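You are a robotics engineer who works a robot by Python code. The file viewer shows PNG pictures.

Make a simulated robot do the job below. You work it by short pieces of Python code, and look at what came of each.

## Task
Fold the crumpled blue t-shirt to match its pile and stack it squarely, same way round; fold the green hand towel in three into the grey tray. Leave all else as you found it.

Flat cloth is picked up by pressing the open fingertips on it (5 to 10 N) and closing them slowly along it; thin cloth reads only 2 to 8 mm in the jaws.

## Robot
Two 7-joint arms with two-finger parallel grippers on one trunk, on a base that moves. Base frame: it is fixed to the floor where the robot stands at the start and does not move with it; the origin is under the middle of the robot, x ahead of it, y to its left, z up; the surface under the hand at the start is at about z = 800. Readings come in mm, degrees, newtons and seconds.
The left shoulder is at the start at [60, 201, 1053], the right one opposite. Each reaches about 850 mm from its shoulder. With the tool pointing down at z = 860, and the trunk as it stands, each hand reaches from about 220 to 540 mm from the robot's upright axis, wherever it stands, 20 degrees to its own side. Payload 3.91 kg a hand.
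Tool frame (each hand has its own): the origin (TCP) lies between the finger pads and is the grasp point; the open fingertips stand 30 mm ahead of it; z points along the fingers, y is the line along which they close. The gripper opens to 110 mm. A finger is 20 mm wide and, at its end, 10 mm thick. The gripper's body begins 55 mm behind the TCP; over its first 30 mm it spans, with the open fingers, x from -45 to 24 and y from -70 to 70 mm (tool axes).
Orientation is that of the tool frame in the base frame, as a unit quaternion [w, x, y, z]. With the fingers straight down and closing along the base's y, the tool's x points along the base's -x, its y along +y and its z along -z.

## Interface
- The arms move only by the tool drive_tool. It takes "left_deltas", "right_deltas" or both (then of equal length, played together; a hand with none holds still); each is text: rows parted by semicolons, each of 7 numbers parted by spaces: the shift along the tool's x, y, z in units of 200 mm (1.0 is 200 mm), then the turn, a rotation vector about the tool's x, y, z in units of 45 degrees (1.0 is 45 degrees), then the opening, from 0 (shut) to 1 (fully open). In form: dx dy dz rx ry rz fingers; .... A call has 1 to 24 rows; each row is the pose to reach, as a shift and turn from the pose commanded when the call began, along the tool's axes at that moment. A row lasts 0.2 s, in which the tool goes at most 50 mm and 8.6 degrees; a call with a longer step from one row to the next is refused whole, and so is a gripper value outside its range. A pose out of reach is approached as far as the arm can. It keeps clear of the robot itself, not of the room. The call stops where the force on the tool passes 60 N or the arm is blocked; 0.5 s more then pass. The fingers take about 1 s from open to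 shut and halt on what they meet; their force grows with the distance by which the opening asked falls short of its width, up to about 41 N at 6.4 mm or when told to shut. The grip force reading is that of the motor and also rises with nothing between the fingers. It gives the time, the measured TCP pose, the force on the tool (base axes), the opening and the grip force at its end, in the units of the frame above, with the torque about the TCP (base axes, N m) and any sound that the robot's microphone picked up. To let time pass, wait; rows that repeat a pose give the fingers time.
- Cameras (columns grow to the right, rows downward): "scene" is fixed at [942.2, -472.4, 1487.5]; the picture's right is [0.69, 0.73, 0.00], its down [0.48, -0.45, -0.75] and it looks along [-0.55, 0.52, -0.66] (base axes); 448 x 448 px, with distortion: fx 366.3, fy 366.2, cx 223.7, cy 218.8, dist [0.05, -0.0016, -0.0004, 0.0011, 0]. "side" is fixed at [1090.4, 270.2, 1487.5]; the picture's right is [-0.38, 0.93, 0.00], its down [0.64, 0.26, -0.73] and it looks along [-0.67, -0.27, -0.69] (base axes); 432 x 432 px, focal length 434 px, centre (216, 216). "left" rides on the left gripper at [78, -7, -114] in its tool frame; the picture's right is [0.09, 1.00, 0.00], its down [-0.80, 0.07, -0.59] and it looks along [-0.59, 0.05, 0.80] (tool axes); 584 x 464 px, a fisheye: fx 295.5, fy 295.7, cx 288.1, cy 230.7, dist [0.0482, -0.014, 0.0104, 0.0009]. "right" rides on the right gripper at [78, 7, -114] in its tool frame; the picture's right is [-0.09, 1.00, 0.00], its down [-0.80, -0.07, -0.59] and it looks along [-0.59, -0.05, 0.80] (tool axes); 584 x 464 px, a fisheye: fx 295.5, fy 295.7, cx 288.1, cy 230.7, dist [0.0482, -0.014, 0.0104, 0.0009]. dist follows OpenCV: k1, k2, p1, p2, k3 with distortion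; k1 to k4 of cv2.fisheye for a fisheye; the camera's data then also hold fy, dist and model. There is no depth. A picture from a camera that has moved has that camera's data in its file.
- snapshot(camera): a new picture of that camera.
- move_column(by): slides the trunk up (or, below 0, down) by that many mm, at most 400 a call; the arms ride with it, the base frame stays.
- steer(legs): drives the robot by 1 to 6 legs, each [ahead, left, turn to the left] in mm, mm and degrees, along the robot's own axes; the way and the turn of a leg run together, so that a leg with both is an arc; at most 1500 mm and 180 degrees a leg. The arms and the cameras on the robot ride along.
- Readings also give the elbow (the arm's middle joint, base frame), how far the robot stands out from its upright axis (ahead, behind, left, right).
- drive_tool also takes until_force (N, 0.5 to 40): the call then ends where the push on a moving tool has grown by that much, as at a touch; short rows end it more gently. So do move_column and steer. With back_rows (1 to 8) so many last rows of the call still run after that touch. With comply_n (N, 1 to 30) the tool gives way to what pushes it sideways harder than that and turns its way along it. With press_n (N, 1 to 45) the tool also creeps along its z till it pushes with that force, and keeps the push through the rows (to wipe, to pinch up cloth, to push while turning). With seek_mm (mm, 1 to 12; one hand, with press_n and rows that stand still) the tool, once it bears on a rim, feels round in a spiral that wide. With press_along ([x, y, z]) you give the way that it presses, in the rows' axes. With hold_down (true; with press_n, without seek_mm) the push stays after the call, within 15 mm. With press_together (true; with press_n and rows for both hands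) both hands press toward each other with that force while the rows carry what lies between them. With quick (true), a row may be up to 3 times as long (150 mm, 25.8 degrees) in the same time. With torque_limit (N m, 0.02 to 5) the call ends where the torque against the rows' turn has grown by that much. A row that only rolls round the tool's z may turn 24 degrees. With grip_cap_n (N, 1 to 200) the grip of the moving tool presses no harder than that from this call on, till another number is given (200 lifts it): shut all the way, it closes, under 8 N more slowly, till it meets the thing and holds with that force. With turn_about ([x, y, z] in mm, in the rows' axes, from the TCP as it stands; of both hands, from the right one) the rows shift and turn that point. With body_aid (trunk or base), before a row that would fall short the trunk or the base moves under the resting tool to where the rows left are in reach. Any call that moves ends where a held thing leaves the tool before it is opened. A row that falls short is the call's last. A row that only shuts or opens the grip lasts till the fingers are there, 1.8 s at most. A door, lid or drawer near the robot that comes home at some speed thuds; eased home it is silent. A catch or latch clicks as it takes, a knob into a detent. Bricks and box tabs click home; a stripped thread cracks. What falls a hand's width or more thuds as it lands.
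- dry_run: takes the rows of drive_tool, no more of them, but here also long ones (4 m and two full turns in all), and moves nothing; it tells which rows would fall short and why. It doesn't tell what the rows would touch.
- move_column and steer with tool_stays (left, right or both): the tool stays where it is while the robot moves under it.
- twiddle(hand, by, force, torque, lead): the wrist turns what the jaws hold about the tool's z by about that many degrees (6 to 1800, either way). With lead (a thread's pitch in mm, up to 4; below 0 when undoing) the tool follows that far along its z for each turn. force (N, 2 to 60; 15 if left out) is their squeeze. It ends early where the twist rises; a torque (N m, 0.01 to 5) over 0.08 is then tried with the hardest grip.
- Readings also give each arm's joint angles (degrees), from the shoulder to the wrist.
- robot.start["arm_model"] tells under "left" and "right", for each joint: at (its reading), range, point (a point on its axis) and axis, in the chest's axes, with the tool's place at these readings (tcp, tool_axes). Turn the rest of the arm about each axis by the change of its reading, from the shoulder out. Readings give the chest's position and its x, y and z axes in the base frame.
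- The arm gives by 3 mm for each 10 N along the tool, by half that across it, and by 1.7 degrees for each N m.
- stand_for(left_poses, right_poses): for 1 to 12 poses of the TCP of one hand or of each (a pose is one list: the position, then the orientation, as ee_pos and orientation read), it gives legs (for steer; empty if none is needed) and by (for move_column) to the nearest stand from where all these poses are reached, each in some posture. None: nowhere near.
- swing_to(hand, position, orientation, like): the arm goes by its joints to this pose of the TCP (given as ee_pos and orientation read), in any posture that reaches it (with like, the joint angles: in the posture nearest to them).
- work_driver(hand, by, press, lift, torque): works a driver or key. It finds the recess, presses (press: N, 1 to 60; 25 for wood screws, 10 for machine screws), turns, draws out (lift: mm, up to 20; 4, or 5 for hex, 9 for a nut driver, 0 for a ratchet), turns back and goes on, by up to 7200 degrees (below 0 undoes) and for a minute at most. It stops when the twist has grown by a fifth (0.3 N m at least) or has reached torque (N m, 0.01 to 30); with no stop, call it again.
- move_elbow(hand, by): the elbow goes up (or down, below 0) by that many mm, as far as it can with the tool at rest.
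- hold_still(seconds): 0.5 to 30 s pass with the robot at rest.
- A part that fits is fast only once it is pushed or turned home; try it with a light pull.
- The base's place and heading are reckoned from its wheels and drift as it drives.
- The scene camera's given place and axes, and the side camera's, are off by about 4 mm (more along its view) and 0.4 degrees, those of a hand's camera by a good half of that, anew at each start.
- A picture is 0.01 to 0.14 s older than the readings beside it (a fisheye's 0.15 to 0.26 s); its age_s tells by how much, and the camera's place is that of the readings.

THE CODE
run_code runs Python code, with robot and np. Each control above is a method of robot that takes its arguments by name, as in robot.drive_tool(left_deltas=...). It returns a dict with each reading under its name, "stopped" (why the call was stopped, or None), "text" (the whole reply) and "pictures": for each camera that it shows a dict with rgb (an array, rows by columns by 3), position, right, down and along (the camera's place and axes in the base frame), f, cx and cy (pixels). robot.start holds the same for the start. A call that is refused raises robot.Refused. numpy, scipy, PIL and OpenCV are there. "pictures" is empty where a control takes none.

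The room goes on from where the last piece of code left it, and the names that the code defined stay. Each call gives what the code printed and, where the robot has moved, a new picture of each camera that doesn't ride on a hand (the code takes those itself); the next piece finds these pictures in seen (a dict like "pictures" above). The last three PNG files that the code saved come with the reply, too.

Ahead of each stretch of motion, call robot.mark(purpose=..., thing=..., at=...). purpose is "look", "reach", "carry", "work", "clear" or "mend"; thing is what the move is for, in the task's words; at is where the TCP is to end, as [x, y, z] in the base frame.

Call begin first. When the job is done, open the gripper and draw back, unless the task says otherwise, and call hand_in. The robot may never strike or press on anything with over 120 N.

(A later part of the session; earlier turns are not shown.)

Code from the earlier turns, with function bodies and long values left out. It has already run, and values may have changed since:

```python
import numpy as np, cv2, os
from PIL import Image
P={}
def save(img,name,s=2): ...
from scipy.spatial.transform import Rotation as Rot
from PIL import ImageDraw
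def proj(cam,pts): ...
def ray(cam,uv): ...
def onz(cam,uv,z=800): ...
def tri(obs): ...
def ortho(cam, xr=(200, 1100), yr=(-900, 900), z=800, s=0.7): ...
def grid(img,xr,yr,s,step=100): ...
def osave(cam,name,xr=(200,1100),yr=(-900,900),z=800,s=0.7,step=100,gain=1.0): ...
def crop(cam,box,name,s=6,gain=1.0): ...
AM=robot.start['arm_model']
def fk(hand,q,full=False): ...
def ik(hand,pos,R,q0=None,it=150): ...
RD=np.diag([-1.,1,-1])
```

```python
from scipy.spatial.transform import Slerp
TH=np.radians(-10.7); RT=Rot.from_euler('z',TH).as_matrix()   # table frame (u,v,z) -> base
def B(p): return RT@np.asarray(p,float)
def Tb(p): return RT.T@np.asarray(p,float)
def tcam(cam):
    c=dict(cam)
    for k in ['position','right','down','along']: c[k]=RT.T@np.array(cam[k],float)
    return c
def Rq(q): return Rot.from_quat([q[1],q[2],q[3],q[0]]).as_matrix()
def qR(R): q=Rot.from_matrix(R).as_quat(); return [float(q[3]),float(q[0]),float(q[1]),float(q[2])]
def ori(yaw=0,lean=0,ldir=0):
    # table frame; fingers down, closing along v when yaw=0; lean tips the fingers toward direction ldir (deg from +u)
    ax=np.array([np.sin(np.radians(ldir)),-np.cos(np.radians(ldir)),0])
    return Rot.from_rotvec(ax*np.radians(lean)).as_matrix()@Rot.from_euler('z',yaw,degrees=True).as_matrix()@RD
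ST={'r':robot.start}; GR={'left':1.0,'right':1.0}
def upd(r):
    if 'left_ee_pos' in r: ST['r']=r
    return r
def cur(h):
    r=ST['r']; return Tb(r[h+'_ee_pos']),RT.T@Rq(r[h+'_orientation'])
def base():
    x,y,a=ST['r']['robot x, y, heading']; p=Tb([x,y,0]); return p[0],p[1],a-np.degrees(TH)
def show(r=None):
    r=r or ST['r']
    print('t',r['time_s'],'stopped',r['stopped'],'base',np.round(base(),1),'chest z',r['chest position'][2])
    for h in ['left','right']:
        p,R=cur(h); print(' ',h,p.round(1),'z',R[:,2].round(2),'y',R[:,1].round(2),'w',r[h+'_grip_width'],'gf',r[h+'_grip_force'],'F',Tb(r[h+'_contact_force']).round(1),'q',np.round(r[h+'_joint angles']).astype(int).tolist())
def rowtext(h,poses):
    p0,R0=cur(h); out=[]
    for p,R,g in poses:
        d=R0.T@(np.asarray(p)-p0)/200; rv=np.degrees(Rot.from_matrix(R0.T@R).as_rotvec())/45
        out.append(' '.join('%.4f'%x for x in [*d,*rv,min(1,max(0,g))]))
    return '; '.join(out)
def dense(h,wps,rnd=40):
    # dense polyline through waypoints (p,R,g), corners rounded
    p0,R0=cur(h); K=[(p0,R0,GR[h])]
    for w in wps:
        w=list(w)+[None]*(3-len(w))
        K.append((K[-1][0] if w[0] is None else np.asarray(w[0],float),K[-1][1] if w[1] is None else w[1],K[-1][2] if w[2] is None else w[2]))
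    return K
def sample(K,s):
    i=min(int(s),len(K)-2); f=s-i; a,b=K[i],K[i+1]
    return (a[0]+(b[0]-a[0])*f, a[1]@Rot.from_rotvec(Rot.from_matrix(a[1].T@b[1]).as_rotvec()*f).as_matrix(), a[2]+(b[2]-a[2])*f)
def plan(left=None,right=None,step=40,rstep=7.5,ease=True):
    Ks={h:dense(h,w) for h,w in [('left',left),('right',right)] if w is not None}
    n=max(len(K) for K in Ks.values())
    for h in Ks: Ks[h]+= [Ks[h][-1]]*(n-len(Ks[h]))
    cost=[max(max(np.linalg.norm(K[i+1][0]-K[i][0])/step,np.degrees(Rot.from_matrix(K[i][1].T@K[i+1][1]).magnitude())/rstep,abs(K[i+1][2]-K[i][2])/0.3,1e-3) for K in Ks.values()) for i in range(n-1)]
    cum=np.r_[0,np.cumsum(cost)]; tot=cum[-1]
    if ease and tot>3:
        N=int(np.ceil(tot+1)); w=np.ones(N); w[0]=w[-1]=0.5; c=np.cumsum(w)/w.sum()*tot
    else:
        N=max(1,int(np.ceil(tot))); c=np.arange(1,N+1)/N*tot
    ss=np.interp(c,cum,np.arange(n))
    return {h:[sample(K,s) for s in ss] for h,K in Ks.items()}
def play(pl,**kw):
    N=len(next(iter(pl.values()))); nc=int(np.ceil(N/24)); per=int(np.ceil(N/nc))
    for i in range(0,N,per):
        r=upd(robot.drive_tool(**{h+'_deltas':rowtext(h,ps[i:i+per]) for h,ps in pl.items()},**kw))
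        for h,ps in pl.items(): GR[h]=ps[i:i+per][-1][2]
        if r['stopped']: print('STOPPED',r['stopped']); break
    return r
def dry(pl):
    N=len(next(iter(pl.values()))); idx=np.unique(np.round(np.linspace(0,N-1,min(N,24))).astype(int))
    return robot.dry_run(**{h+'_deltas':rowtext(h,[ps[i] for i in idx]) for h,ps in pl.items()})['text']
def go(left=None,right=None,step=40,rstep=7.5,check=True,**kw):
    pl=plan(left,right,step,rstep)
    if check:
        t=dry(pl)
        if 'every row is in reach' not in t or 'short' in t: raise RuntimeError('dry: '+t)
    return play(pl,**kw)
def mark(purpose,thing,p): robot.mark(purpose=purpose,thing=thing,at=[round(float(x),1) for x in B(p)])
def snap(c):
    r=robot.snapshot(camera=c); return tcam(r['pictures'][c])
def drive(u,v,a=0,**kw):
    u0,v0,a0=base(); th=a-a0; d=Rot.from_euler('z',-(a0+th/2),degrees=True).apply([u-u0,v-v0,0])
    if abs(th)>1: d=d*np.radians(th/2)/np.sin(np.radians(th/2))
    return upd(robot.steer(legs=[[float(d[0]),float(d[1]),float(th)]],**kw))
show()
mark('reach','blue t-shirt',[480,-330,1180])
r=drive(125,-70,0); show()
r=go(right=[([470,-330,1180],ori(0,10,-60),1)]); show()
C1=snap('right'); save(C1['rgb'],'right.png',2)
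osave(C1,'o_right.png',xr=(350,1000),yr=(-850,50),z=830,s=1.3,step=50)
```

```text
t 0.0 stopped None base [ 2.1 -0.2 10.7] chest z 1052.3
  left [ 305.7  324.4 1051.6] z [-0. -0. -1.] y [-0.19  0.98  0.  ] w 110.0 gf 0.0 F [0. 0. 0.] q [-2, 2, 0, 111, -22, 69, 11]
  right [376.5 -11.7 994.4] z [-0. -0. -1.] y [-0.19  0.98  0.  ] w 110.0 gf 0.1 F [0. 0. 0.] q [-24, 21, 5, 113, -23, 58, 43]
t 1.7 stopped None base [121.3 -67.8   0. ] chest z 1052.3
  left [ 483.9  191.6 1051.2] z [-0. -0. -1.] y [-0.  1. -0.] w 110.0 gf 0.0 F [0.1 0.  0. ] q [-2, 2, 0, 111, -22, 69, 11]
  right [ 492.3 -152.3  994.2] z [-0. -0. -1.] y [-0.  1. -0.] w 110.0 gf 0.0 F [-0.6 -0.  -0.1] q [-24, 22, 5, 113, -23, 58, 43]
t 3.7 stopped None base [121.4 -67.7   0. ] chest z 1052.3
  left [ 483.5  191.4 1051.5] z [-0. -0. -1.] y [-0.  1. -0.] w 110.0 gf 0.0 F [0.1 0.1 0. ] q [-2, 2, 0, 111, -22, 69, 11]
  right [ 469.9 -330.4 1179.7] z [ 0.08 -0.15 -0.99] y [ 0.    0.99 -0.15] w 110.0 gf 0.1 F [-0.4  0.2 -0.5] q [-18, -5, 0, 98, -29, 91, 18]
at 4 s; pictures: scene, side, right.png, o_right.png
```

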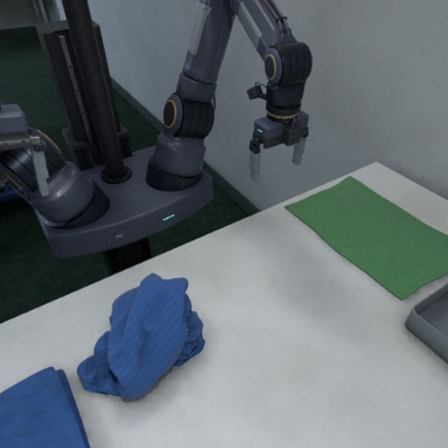

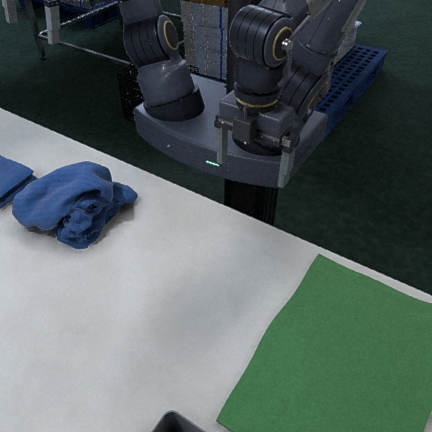

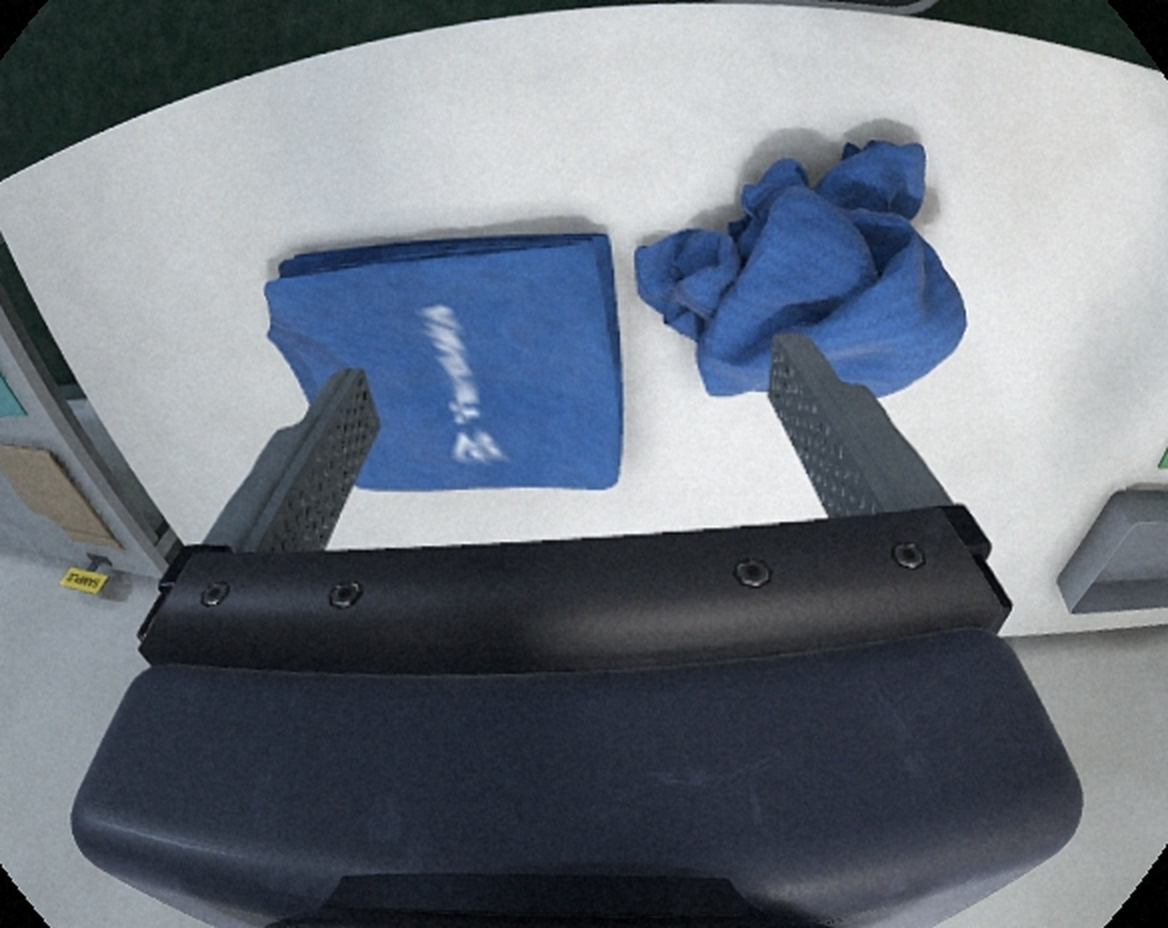

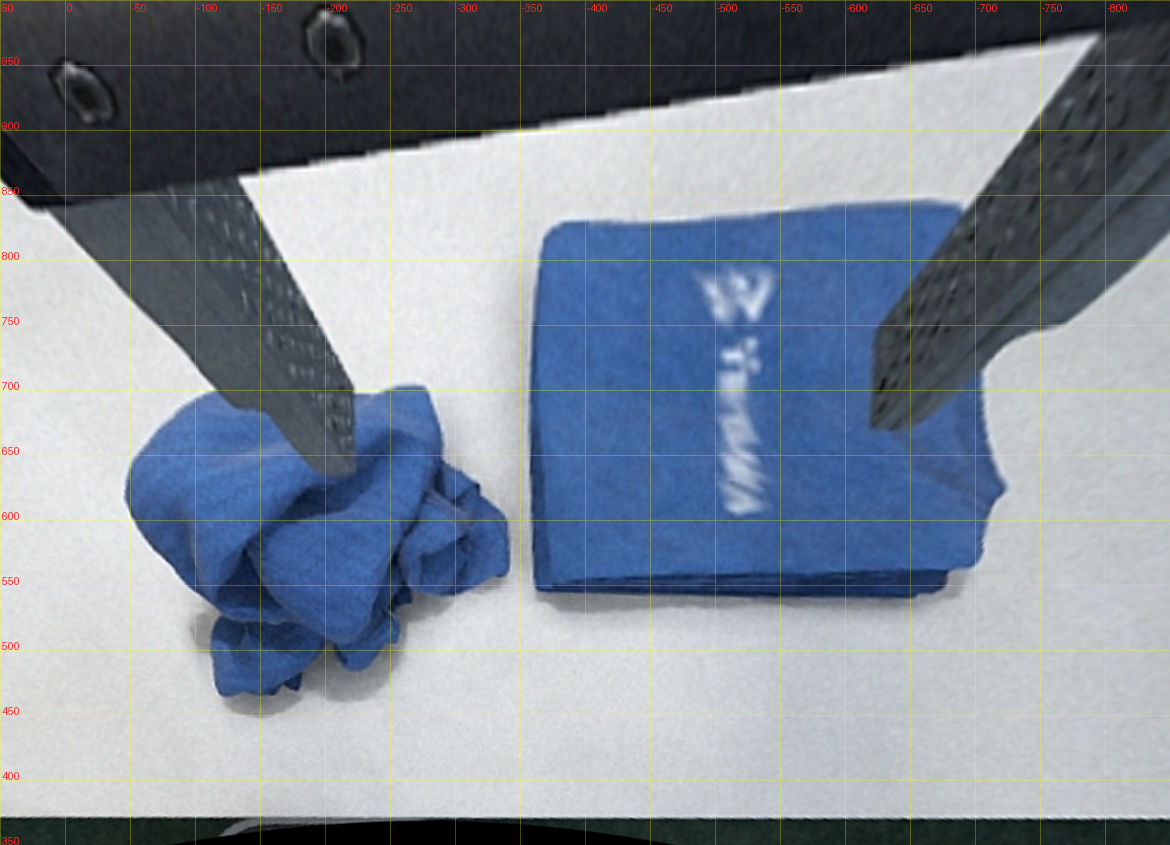

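```python
S0={c:tcam(P[c]) for c in P}
print('pile near-left top',tri([(S0['scene'],(52,367)),(S0['side'],(33,171)),(S0['right'],(35.5,233)),(C1,(296.5,120))]))
print('pile lower near-left',tri([(S0['scene'],(62,370)),(S0['right'],(48,229)),(C1,(303,118))]))
print('print start', tri([(S0['right'],(33,314)),(C1,(239,225))]))
print('heap tip',tri([(S0['scene'],(152.5,273.5)),(C1,(458,72))]),tri([(S0['side'],(137,195)),(C1,(458,72))]))
crop(C1,(120,100,330,260),'c1.png',5.5,1.4)
crop(C1,(305,55,495,210),'c2.png',6,1.5)
for uv in [(0,92),(80,280),(532,292),(560,246),(536,305),(583,305)]:
    print(uv,onz(C1,uv).round(0))
```

```text
pile near-left top (array([ 550.47399972, -376.42945972,  827.85762104]), [6.2, 3.9, 4.5, 2.6])
pile lower near-left (array([ 556.03011403, -366.64117243,  806.97105774]), [4.4, 5.0, 0.7])
print start (array([ 772.22363929, -513.0690667 ,  835.00776834]), [0.8, 0.8])
heap tip (array([ 463.37047892, -129.74681673,  841.7477788 ]), [1.0, 1.0]) (array([ 466.61351033, -116.16969969,  814.40929562]), [2.2, 2.2])
(0, 92) [  373. -1112.   800.]
(80, 280) [ 1109. -1284.   800.]
(532, 292) [1036.  296.  800.]
(560, 246) [846. 285. 800.]
(536, 305) [1106.  355.  800.]
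(583, 305) [1127.  592.  800.]
at 4 s; pictures: c1.png, c2.png
```

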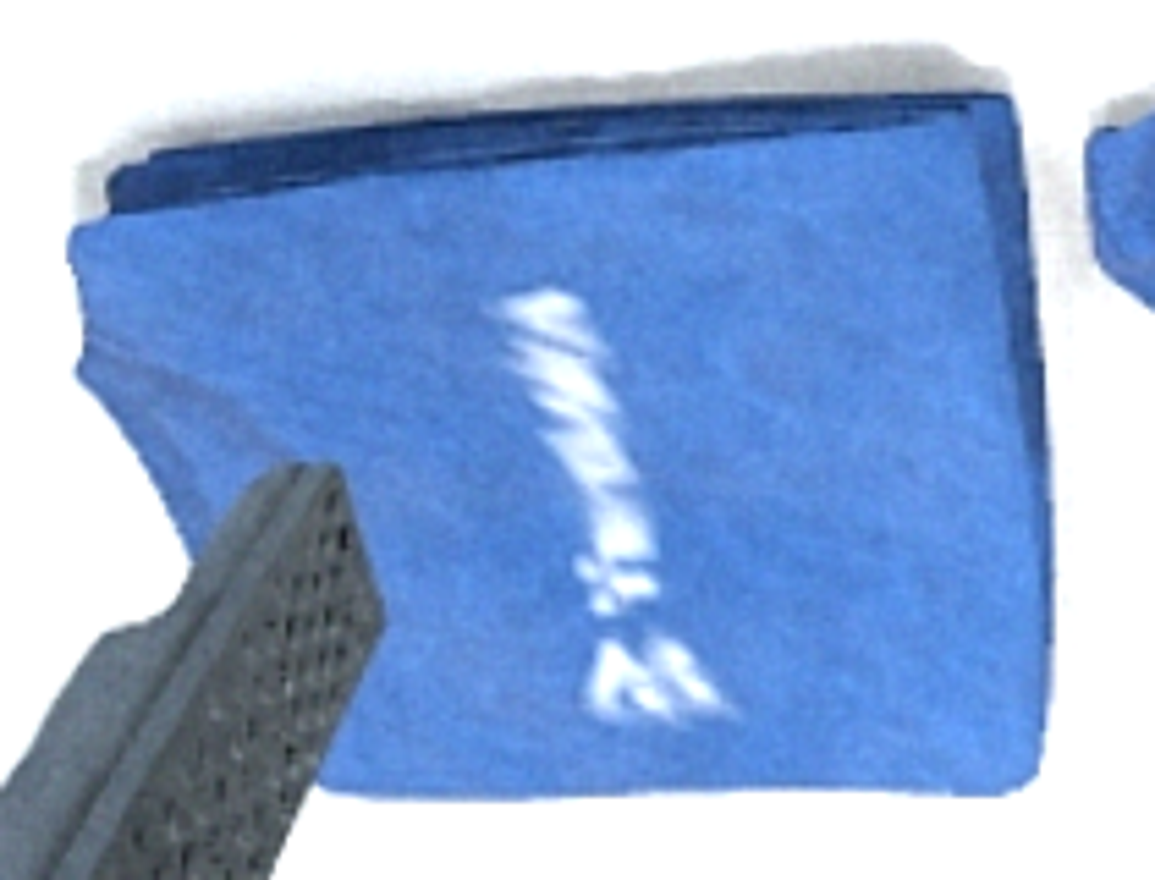

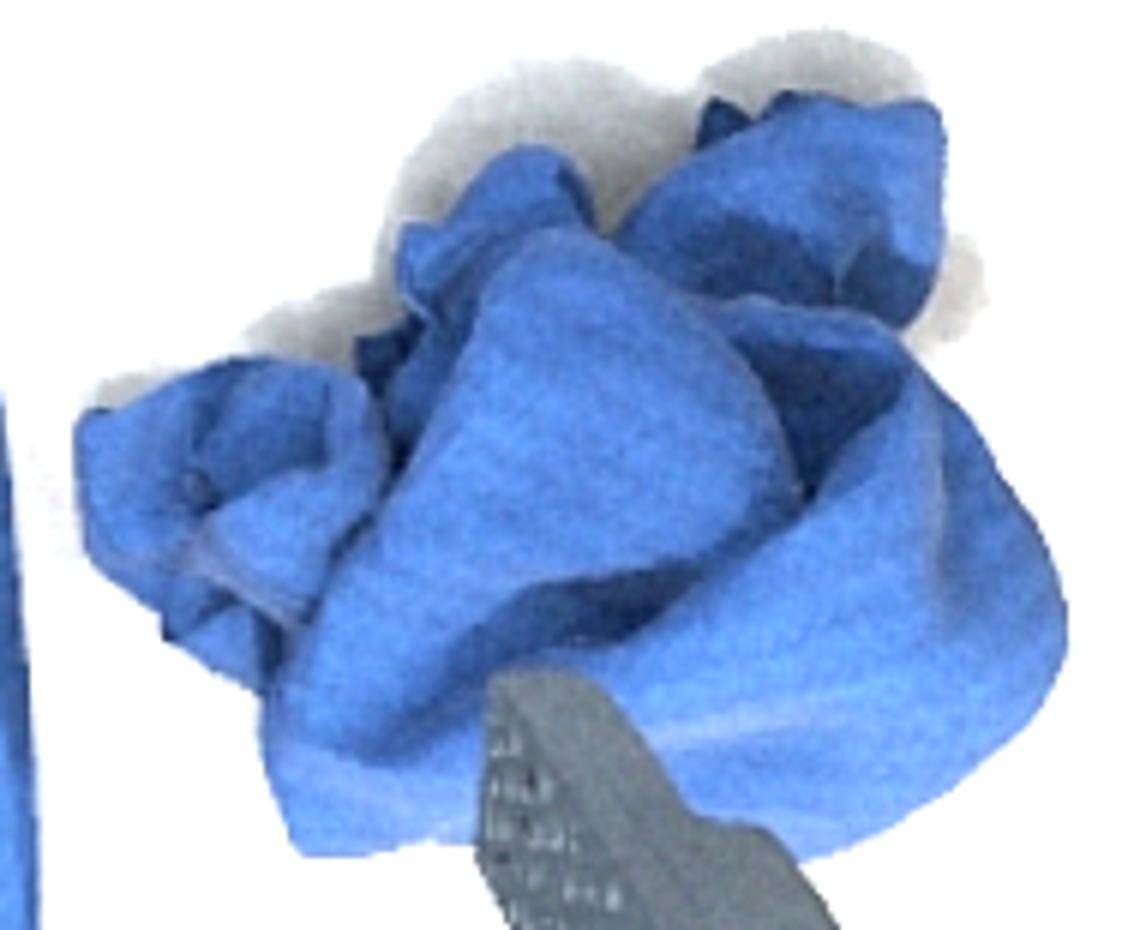

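```python
mark('reach','blue t-shirt',[500,-290,1040])
r=go(right=[([500,-290,1040],ori(0,0,0),1)],left=[([450,-30,1030],ori(0,10,-90),1)]); show()
C2=snap('right'); L2=snap('left')
crop(C2,(150,60,520,290),'c1.png',3.2,1.4)
crop(L2,(60,60,430,290),'c2.png',3.2,1.4)
```

```text
t 6.2 stopped None base [121.4 -67.7   0. ] chest z 1052.3
  left [ 449.5  -29.5 1030.3] z [-0.   -0.17 -0.99] y [ 0.    0.99 -0.17] w 110.0 gf 0.1 F [0.3 0.1 0.1] q [-21, 14, 15, 116, -14, 57, 44]
  right [ 499.5 -290.2 1041.4] z [ 0.01 -0.01 -1.  ] y [-0.    1.   -0.01] w 110.0 gf 0.1 F [-0.3 -0.1 -0.5] q [-13, 7, -4, 111, -22, 66, 19]
at 6 s; pictures: scene, side, c1.png, c2.png
```

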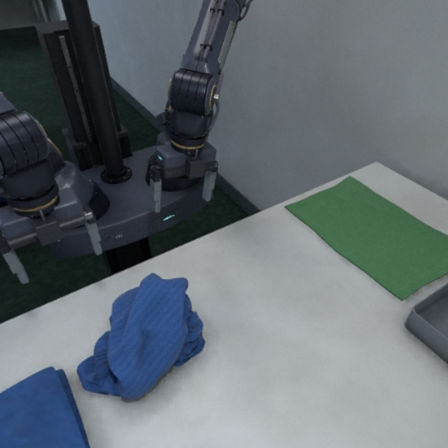

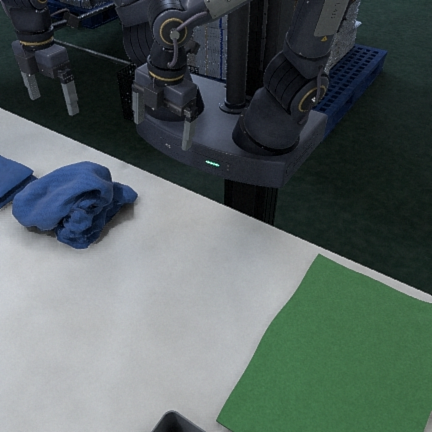

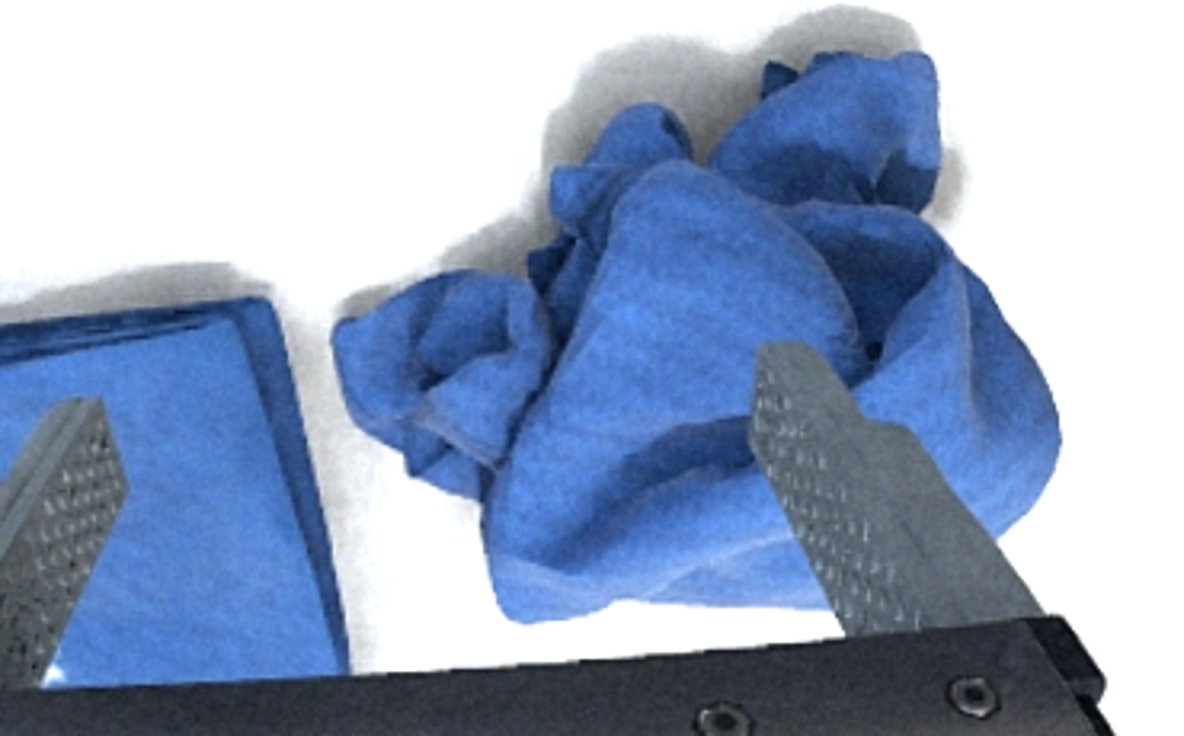

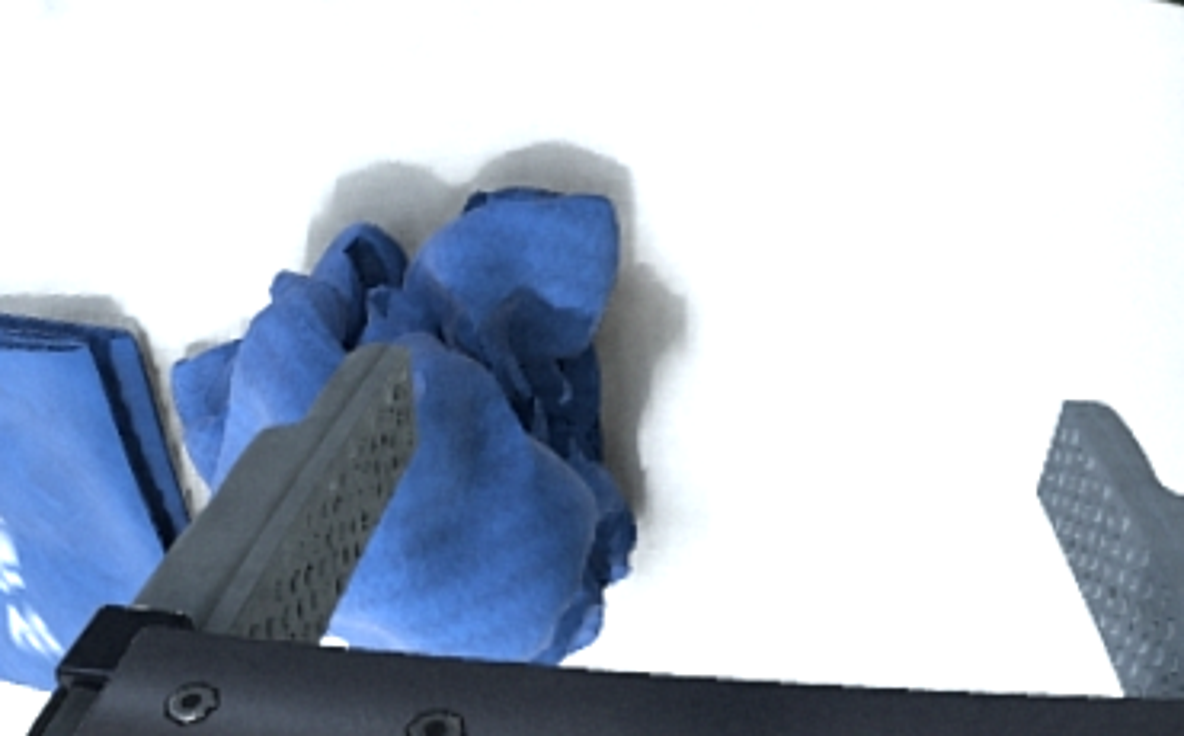

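```python
def bluemask(rgb):
    a=rgb.astype(float); return (a[...,2]>1.35*a[...,0]+6)&(a[...,2]>a[...,1]*1.1)
# gripper masks of the hand cameras (open fingers)
def gmask(h):
    m=np.zeros((464,584),np.uint8)
    if h=='right':
        cv2.fillPoly(m,[np.array([(0,463),(35,400),(68,320),(85,272),(105,270),(135,213),(168,182),(186,182),(192,210),(166,274),(410,256),(383,200),(385,165),(405,165),(435,192),(480,250),(497,255),(510,300),(545,400),(583,463)])],1)
    else:
        cv2.fillPoly(m,[np.array([(0,463),(33,400),(64,295),(85,248),(102,246),(140,192),(170,165),(190,166),(193,200),(164,260),(408,275),(383,215),(390,183),(412,184),(440,212),(478,277),(490,280),(505,328),(538,410),(583,463)])],1)
    return m>0
U,V,Z=np.meshgrid(np.arange(430,720,4),np.arange(-355,-50,4),np.arange(800,990,4),indexing='ij')
G=np.stack([U,V,Z],-1).astype(float); occ=np.ones(U.shape,bool)
for cam,h in [(S0['scene'],None),(S0['side'],None),(S0['right'],'right'),(C1,'right'),(C2,'right'),(L2,'left')]:
    m=bluemask(cam['rgb'])
    if h: m|=gmask(h)
    m=cv2.morphologyEx(m.astype(np.uint8),cv2.MORPH_CLOSE,np.ones((7,7))); m=cv2.dilate(m,np.ones((3,3)))>0
    uv=np.round(proj(cam,G)).astype(int); ins=(uv[...,0]>=0)&(uv[...,1]>=0)&(uv[...,0]<m.shape[1])&(uv[...,1]<m.shape[0])
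    occ&=~ins|m[np.clip(uv[...,1],0,m.shape[0]-1),np.clip(uv[...,0],0,m.shape[1]-1)]
Hh=np.where(occ,Z,800).max(2)
print('     ',V[0,::-5,0])
for i in range(U.shape[0]-1,-1,-5): print(U[i,0,0],' ',' '.join('%4d'%(x-800) for x in Hh[i,::-5]))
print(tri([(C2,(150+945/3.2,60+250/3.2)),(S0['side'],(110,182))]))
print(tri([(C2,(150+945/3.2,60+250/3.2)),(S0['scene'],(186,280))]))
print(tri([(C2,(150+690/3.2,60+163/3.2)),(L2,(60+430/3.2,60+338/3.2))]))
```

```text
[ -51  -71  -91 -111 -131 -151 -171 -191 -211 -231 -251 -271 -291 -311
 -331 -351]
718      0    0    0    0    0  188  188  188  188  188  188  188  188  188    0  188
698      0    0    0    0  156  188  188  188  188  188  188    0    0    0    0  132
678      0    0    0    0  156  188  188  188  184   88   64   68    0    0    0  112
658      0    0    0   72  168  184  176  188  188  140   84   88    8    0    0  124
638      0    0    0   88  188  184  168  152  144  160  108  124   36   20    0  132
618      0    0    0  100  128  180  168  152  132  124  128  132   64   48   12   92
598      0    0    0  124  144  160  164  148  132  120  104   92   92   64   40    0
578      0    0    0  132  140  160  156  144  132  120  100   84   68   36   32    0
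558      0    0   80  112  120  148  148  136  124  112   96   56   40    8    0    0
538      0    0    0   84  100  128  132  116  116  108   68    0    0    0    0    0
518      0    0    0    0   68  108  104   92   92   84   44    0    0    0    0    0
498      0    0    0   28   68   68   76   68   64   56    0    0    0    0    0    0
478      0    0    0   20   48   44    8    0    0    0    0    0    0    0    0    0
458      0    0    0    0    0    0    0    0    0    0    0    0    0    0    0    0
438      0    0    0    0    0    0    0    0    0    0    0    0    0    0    0    0
(array([ 520.09039342, -132.84303681,  884.10198383]), [0.9, 0.9])
(array([532.94520553, -93.11274415, 845.85557253]), [15.9, 15.9])
(array([ 526.96594539, -193.55103582,  801.37183536]), [14.2, 14.2])
at 6 s; pictures: none, as the robot has not moved
```

```python
mark('reach','blue t-shirt',[572,-145,912])
r=go(left=[([560,-130,1010],ori(0,0,0),0.9),([572,-145,975],None,0.9),([572,-145,912],None,0.9)],
     right=[([460,-400,1060],ori(0,15,60),1),([455,-410,1060],ori(0,20,60),1)],step=35); show()
L3=snap('left'); save(L3['rgb'],'left.png',1.5)
def grip(left=None,right=None,n=5,**kw):
    pl={}
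    for h,g in [('left',left),('right',right)]:
        if g is None: continue
        p,R=cur(h); pl[h]=[(p,R,GR[h]+(g-GR[h])*min(1,(i+1)/n)) for i in range(n+1)]
    return play(pl,**kw)
r=grip(left=0); show()
L4=snap('left'); save(L4['rgb'],'left2.png',1.5)
```

```text
t 9.8 stopped None base [121.4 -67.7   0. ] chest z 1052.3
  left [ 572.5 -145.5  912.1] z [-0.  0. -1.] y [-0.  1.  0.] w 100.0 gf 0.1 F [ 0.1 -0.1  0.5] q [-31, 54, 8, 85, -27, 57, 54]
  right [ 454.5 -410.3 1059.3] z [ 0.17  0.3  -0.94] y [-0.02  0.95  0.3 ] w 110.0 gf 0.0 F [-0.4 -0.1  0.1] q [2, -8, -22, 112, -1, 65, -25]
t 13.8 stopped None base [121.4 -67.7   0. ] chest z 1052.3
  left [ 573.3 -145.4  911.9] z [ 0.  0. -1.] y [-0.  1.  0.] w 13.6 gf 41.3 F [ 0.1 -0.5  0.7] q [-31, 54, 8, 85, -27, 57, 54]
  right [ 454.5 -410.3 1059.2] z [ 0.17  0.3  -0.94] y [-0.02  0.95  0.3 ] w 110.0 gf 0.1 F [-0.5 -0.1 -0.1] q [2, -8, -22, 112, -1, 65, -25]
at 14 s; pictures: scene, side, left.png, left2.png
```

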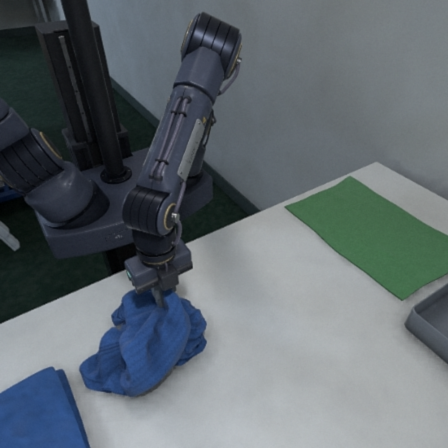

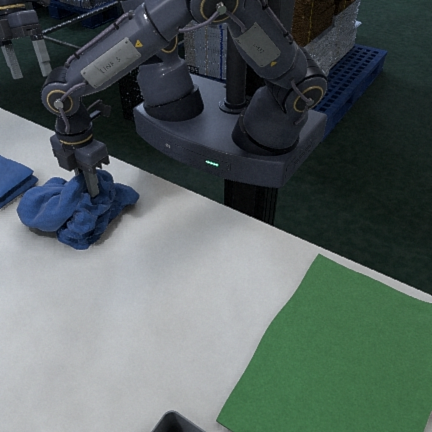

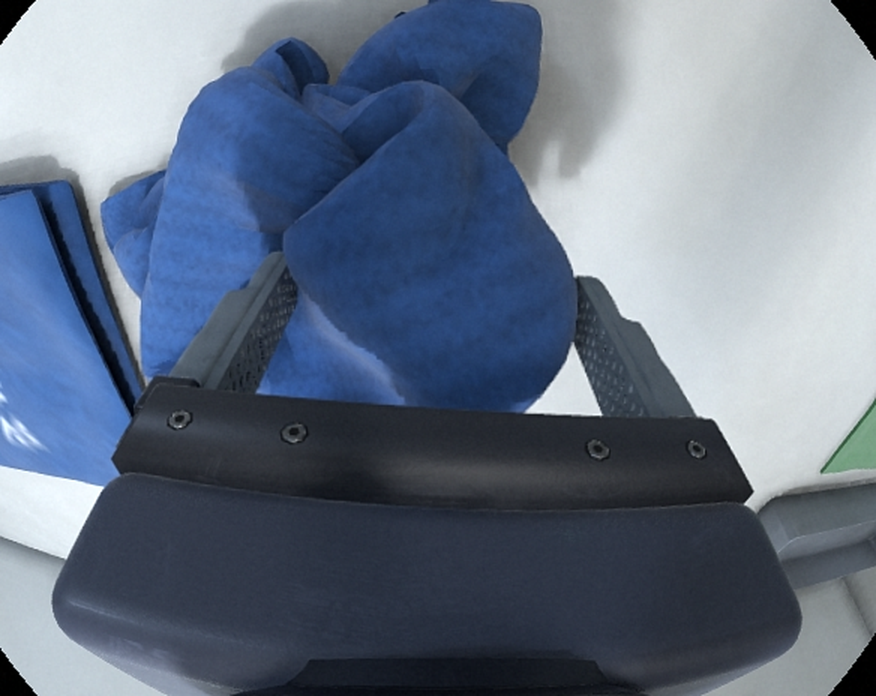

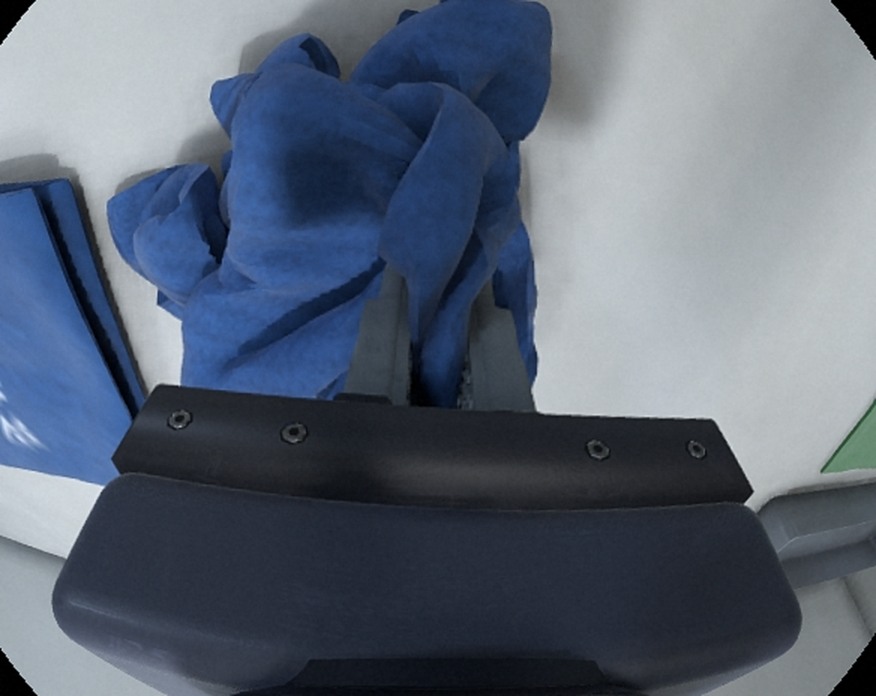

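```python
def ori2(ldir,lean,roll=0):
    # fingers tipped by lean toward direction ldir, closing level (roll 0), camera underneath/behind
    return Rot.from_euler('z',ldir,degrees=True).as_matrix()@ori(roll,lean,0)
mark('work','blue t-shirt',[640,-20,1520])
r=go(left=[([590,-90,1100],ori2(-10,15),0),([620,-30,1300],ori2(-20,50),0),([640,-20,1520],ori2(-25,85),0)],
     right=[([440,-400,1060],ori2(15,25),1),([430,-390,1070],ori2(35,40),1),([420,-370,1080],ori2(50,60),1)],step=45); show()
C3=snap('right'); save(C3['rgb'],'right.png',2)
```

```text
t 18.2 stopped None base [121.4 -67.7   0. ] chest z 1051.6
  left [ 638.9  -16.7 1520.4] z [ 0.9  -0.42 -0.08] y [ 0.42  0.91 -0.  ] w 13.2 gf 40.2 F [ 0.3 -0.1 -1.2] q [-27, 10, 16, 61, -36, 38, 13]
  right [ 419.5 -369.9 1079.9] z [ 0.56  0.66 -0.5 ] y [-0.77  0.64  0.  ] w 110.0 gf 0.2 F [-0.5  0.  -0.1] q [-34, -42, -57, 127, 7, 54, -82]
at 19 s; pictures: scene, side, right.png
```

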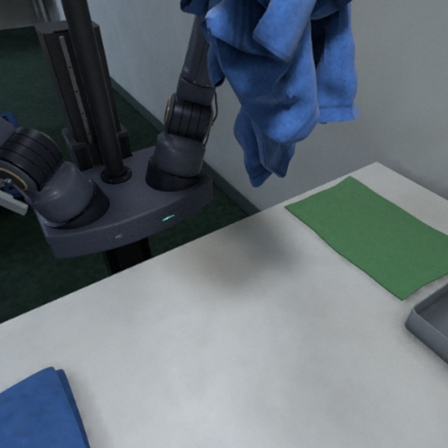

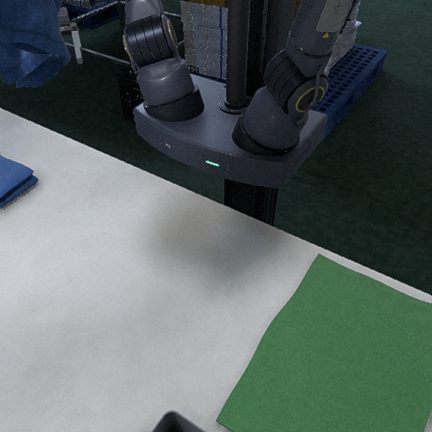

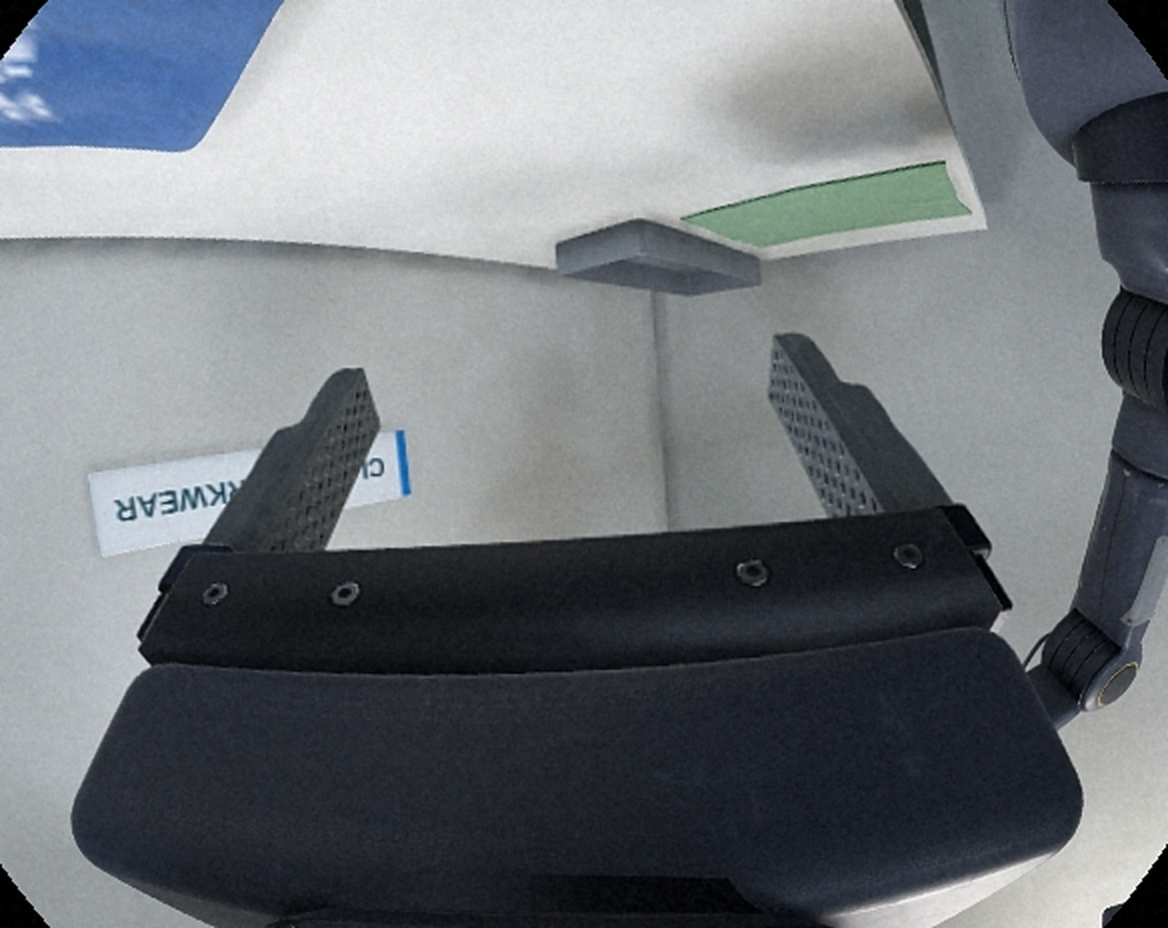

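```python
Sc=snap('scene'); Sd=snap('side'); L=snap('left')
crop(Sc,(160,0,380,200),'c1.png',5,1.5)
crop(Sd,(0,0,120,120),'c2.png',6,1.8)
save(L['rgb'],'left.png',1.7)
print(tri([(Sc,(256,186)),(Sd,(20,86))]))
print(tri([(Sc,(256,186)),(Sd,(42,85))]))
```

```text
(array([ 710.34549111,  -47.61151836, 1211.01749588]), [3.7, 3.7])
(array([ 690.3315484 ,  -34.63278356, 1201.09682822]), [10.1, 10.1])
at 21 s; pictures: c1.png, c2.png, left.png
```

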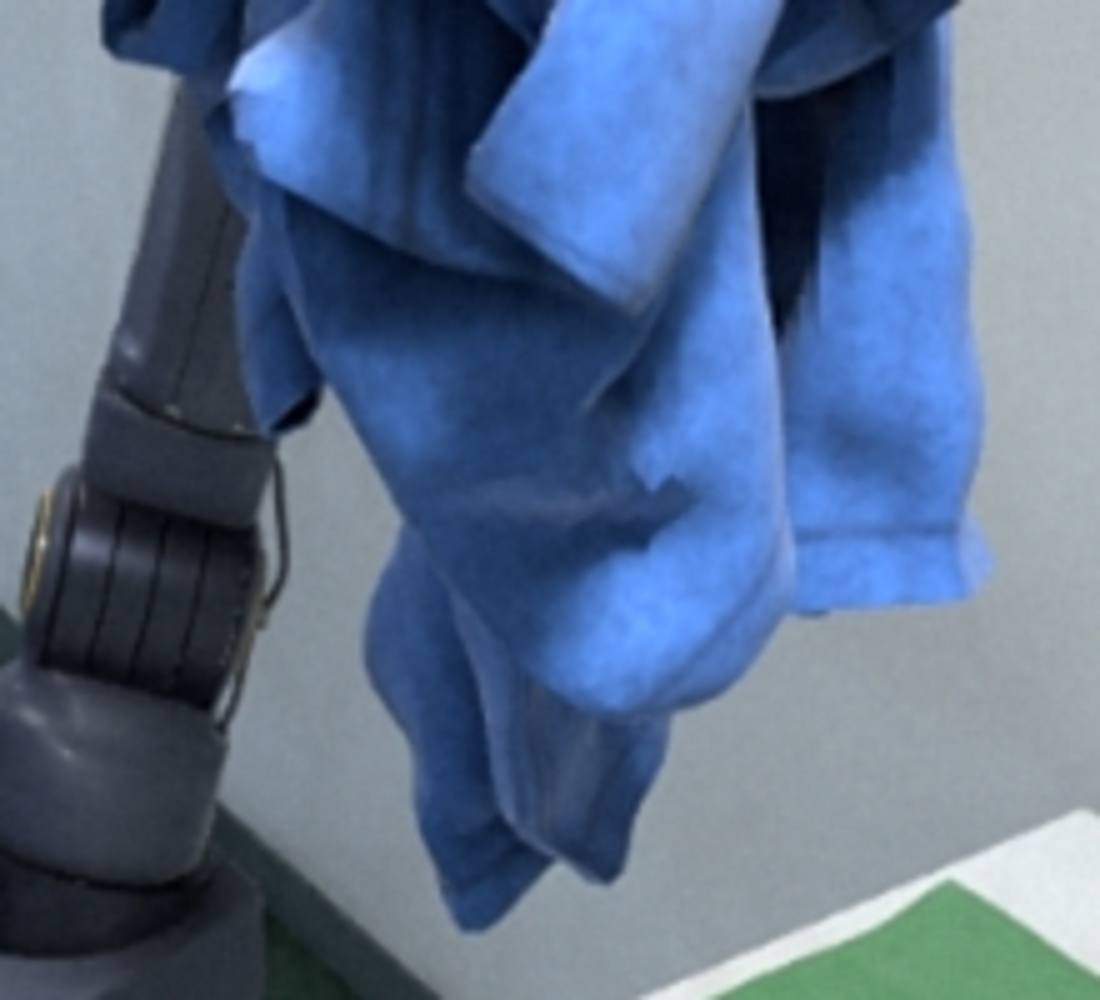

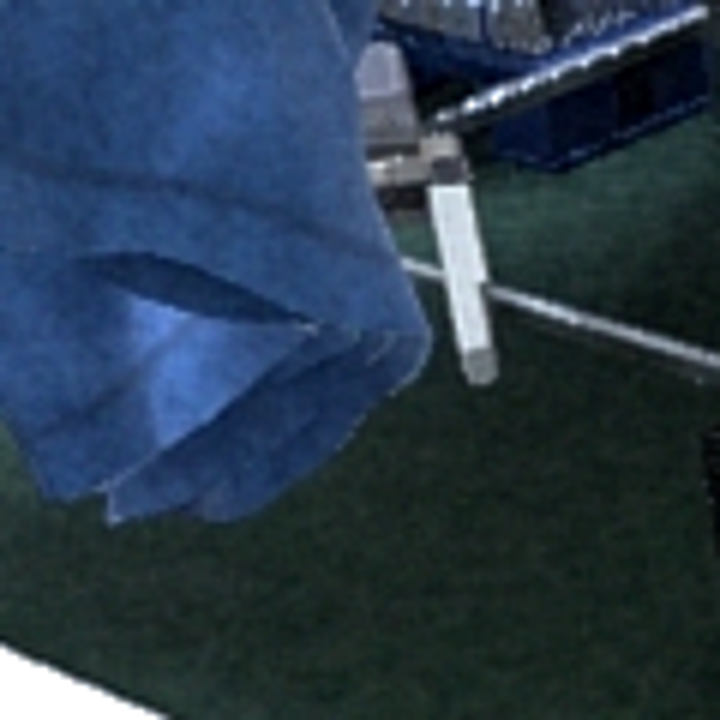

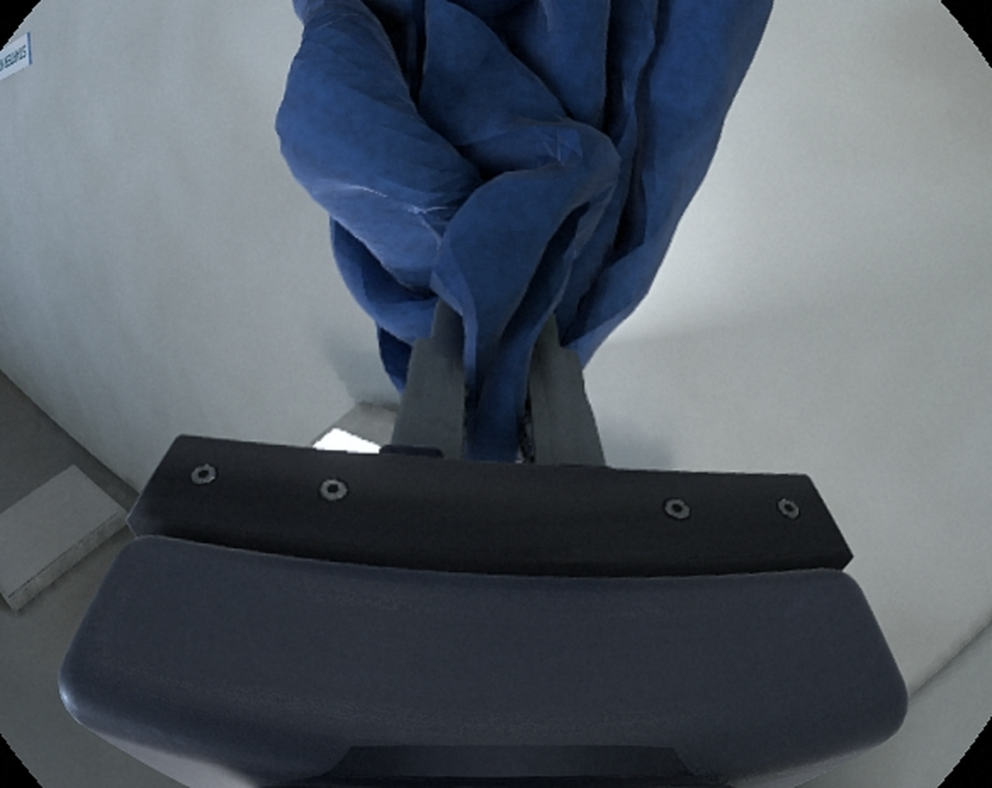

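```python
mark('carry','blue t-shirt',[620,-20,1320])
r=go(left=[([620,-20,1320],ori2(-25,70),0)],
     right=[([420,-330,1060],ori2(52,72),1)],step=35); show()
robot.hold_still(seconds=1.0)
C3=snap('right'); Sc=snap('scene'); Sd=snap('side')
Image.fromarray(np.clip(C3['rgb'][::-1,::-1]*1.4,0,255).astype(np.uint8)).resize((1168,928),Image.BICUBIC).save('right.png')
crop(Sc,(150,0,380,290),'c1.png',4,1.5)
crop(Sd,(0,0,200,220),'c2.png',5,1.7)
```

```text
t 23.8 stopped None base [121.4 -67.7   0. ] chest z 1051.6
  left [ 619.6  -19.7 1320.1] z [ 0.85 -0.4  -0.35] y [ 0.42  0.91 -0.  ] w 13.2 gf 40.2 F [ 0.4 -0.4 -0.8] q [-23, 1, 12, 96, -39, 26, 24]
  right [ 420.5 -330.7 1059.6] z [ 0.58  0.75 -0.31] y [-0.79  0.61  0.  ] w 110.0 gf 0.1 F [-0.9  0.1  0. ] q [-44, -51, -68, 135, 9, 44, -90]
at 25 s; pictures: scene, side, right.png, c1.png, c2.png
```

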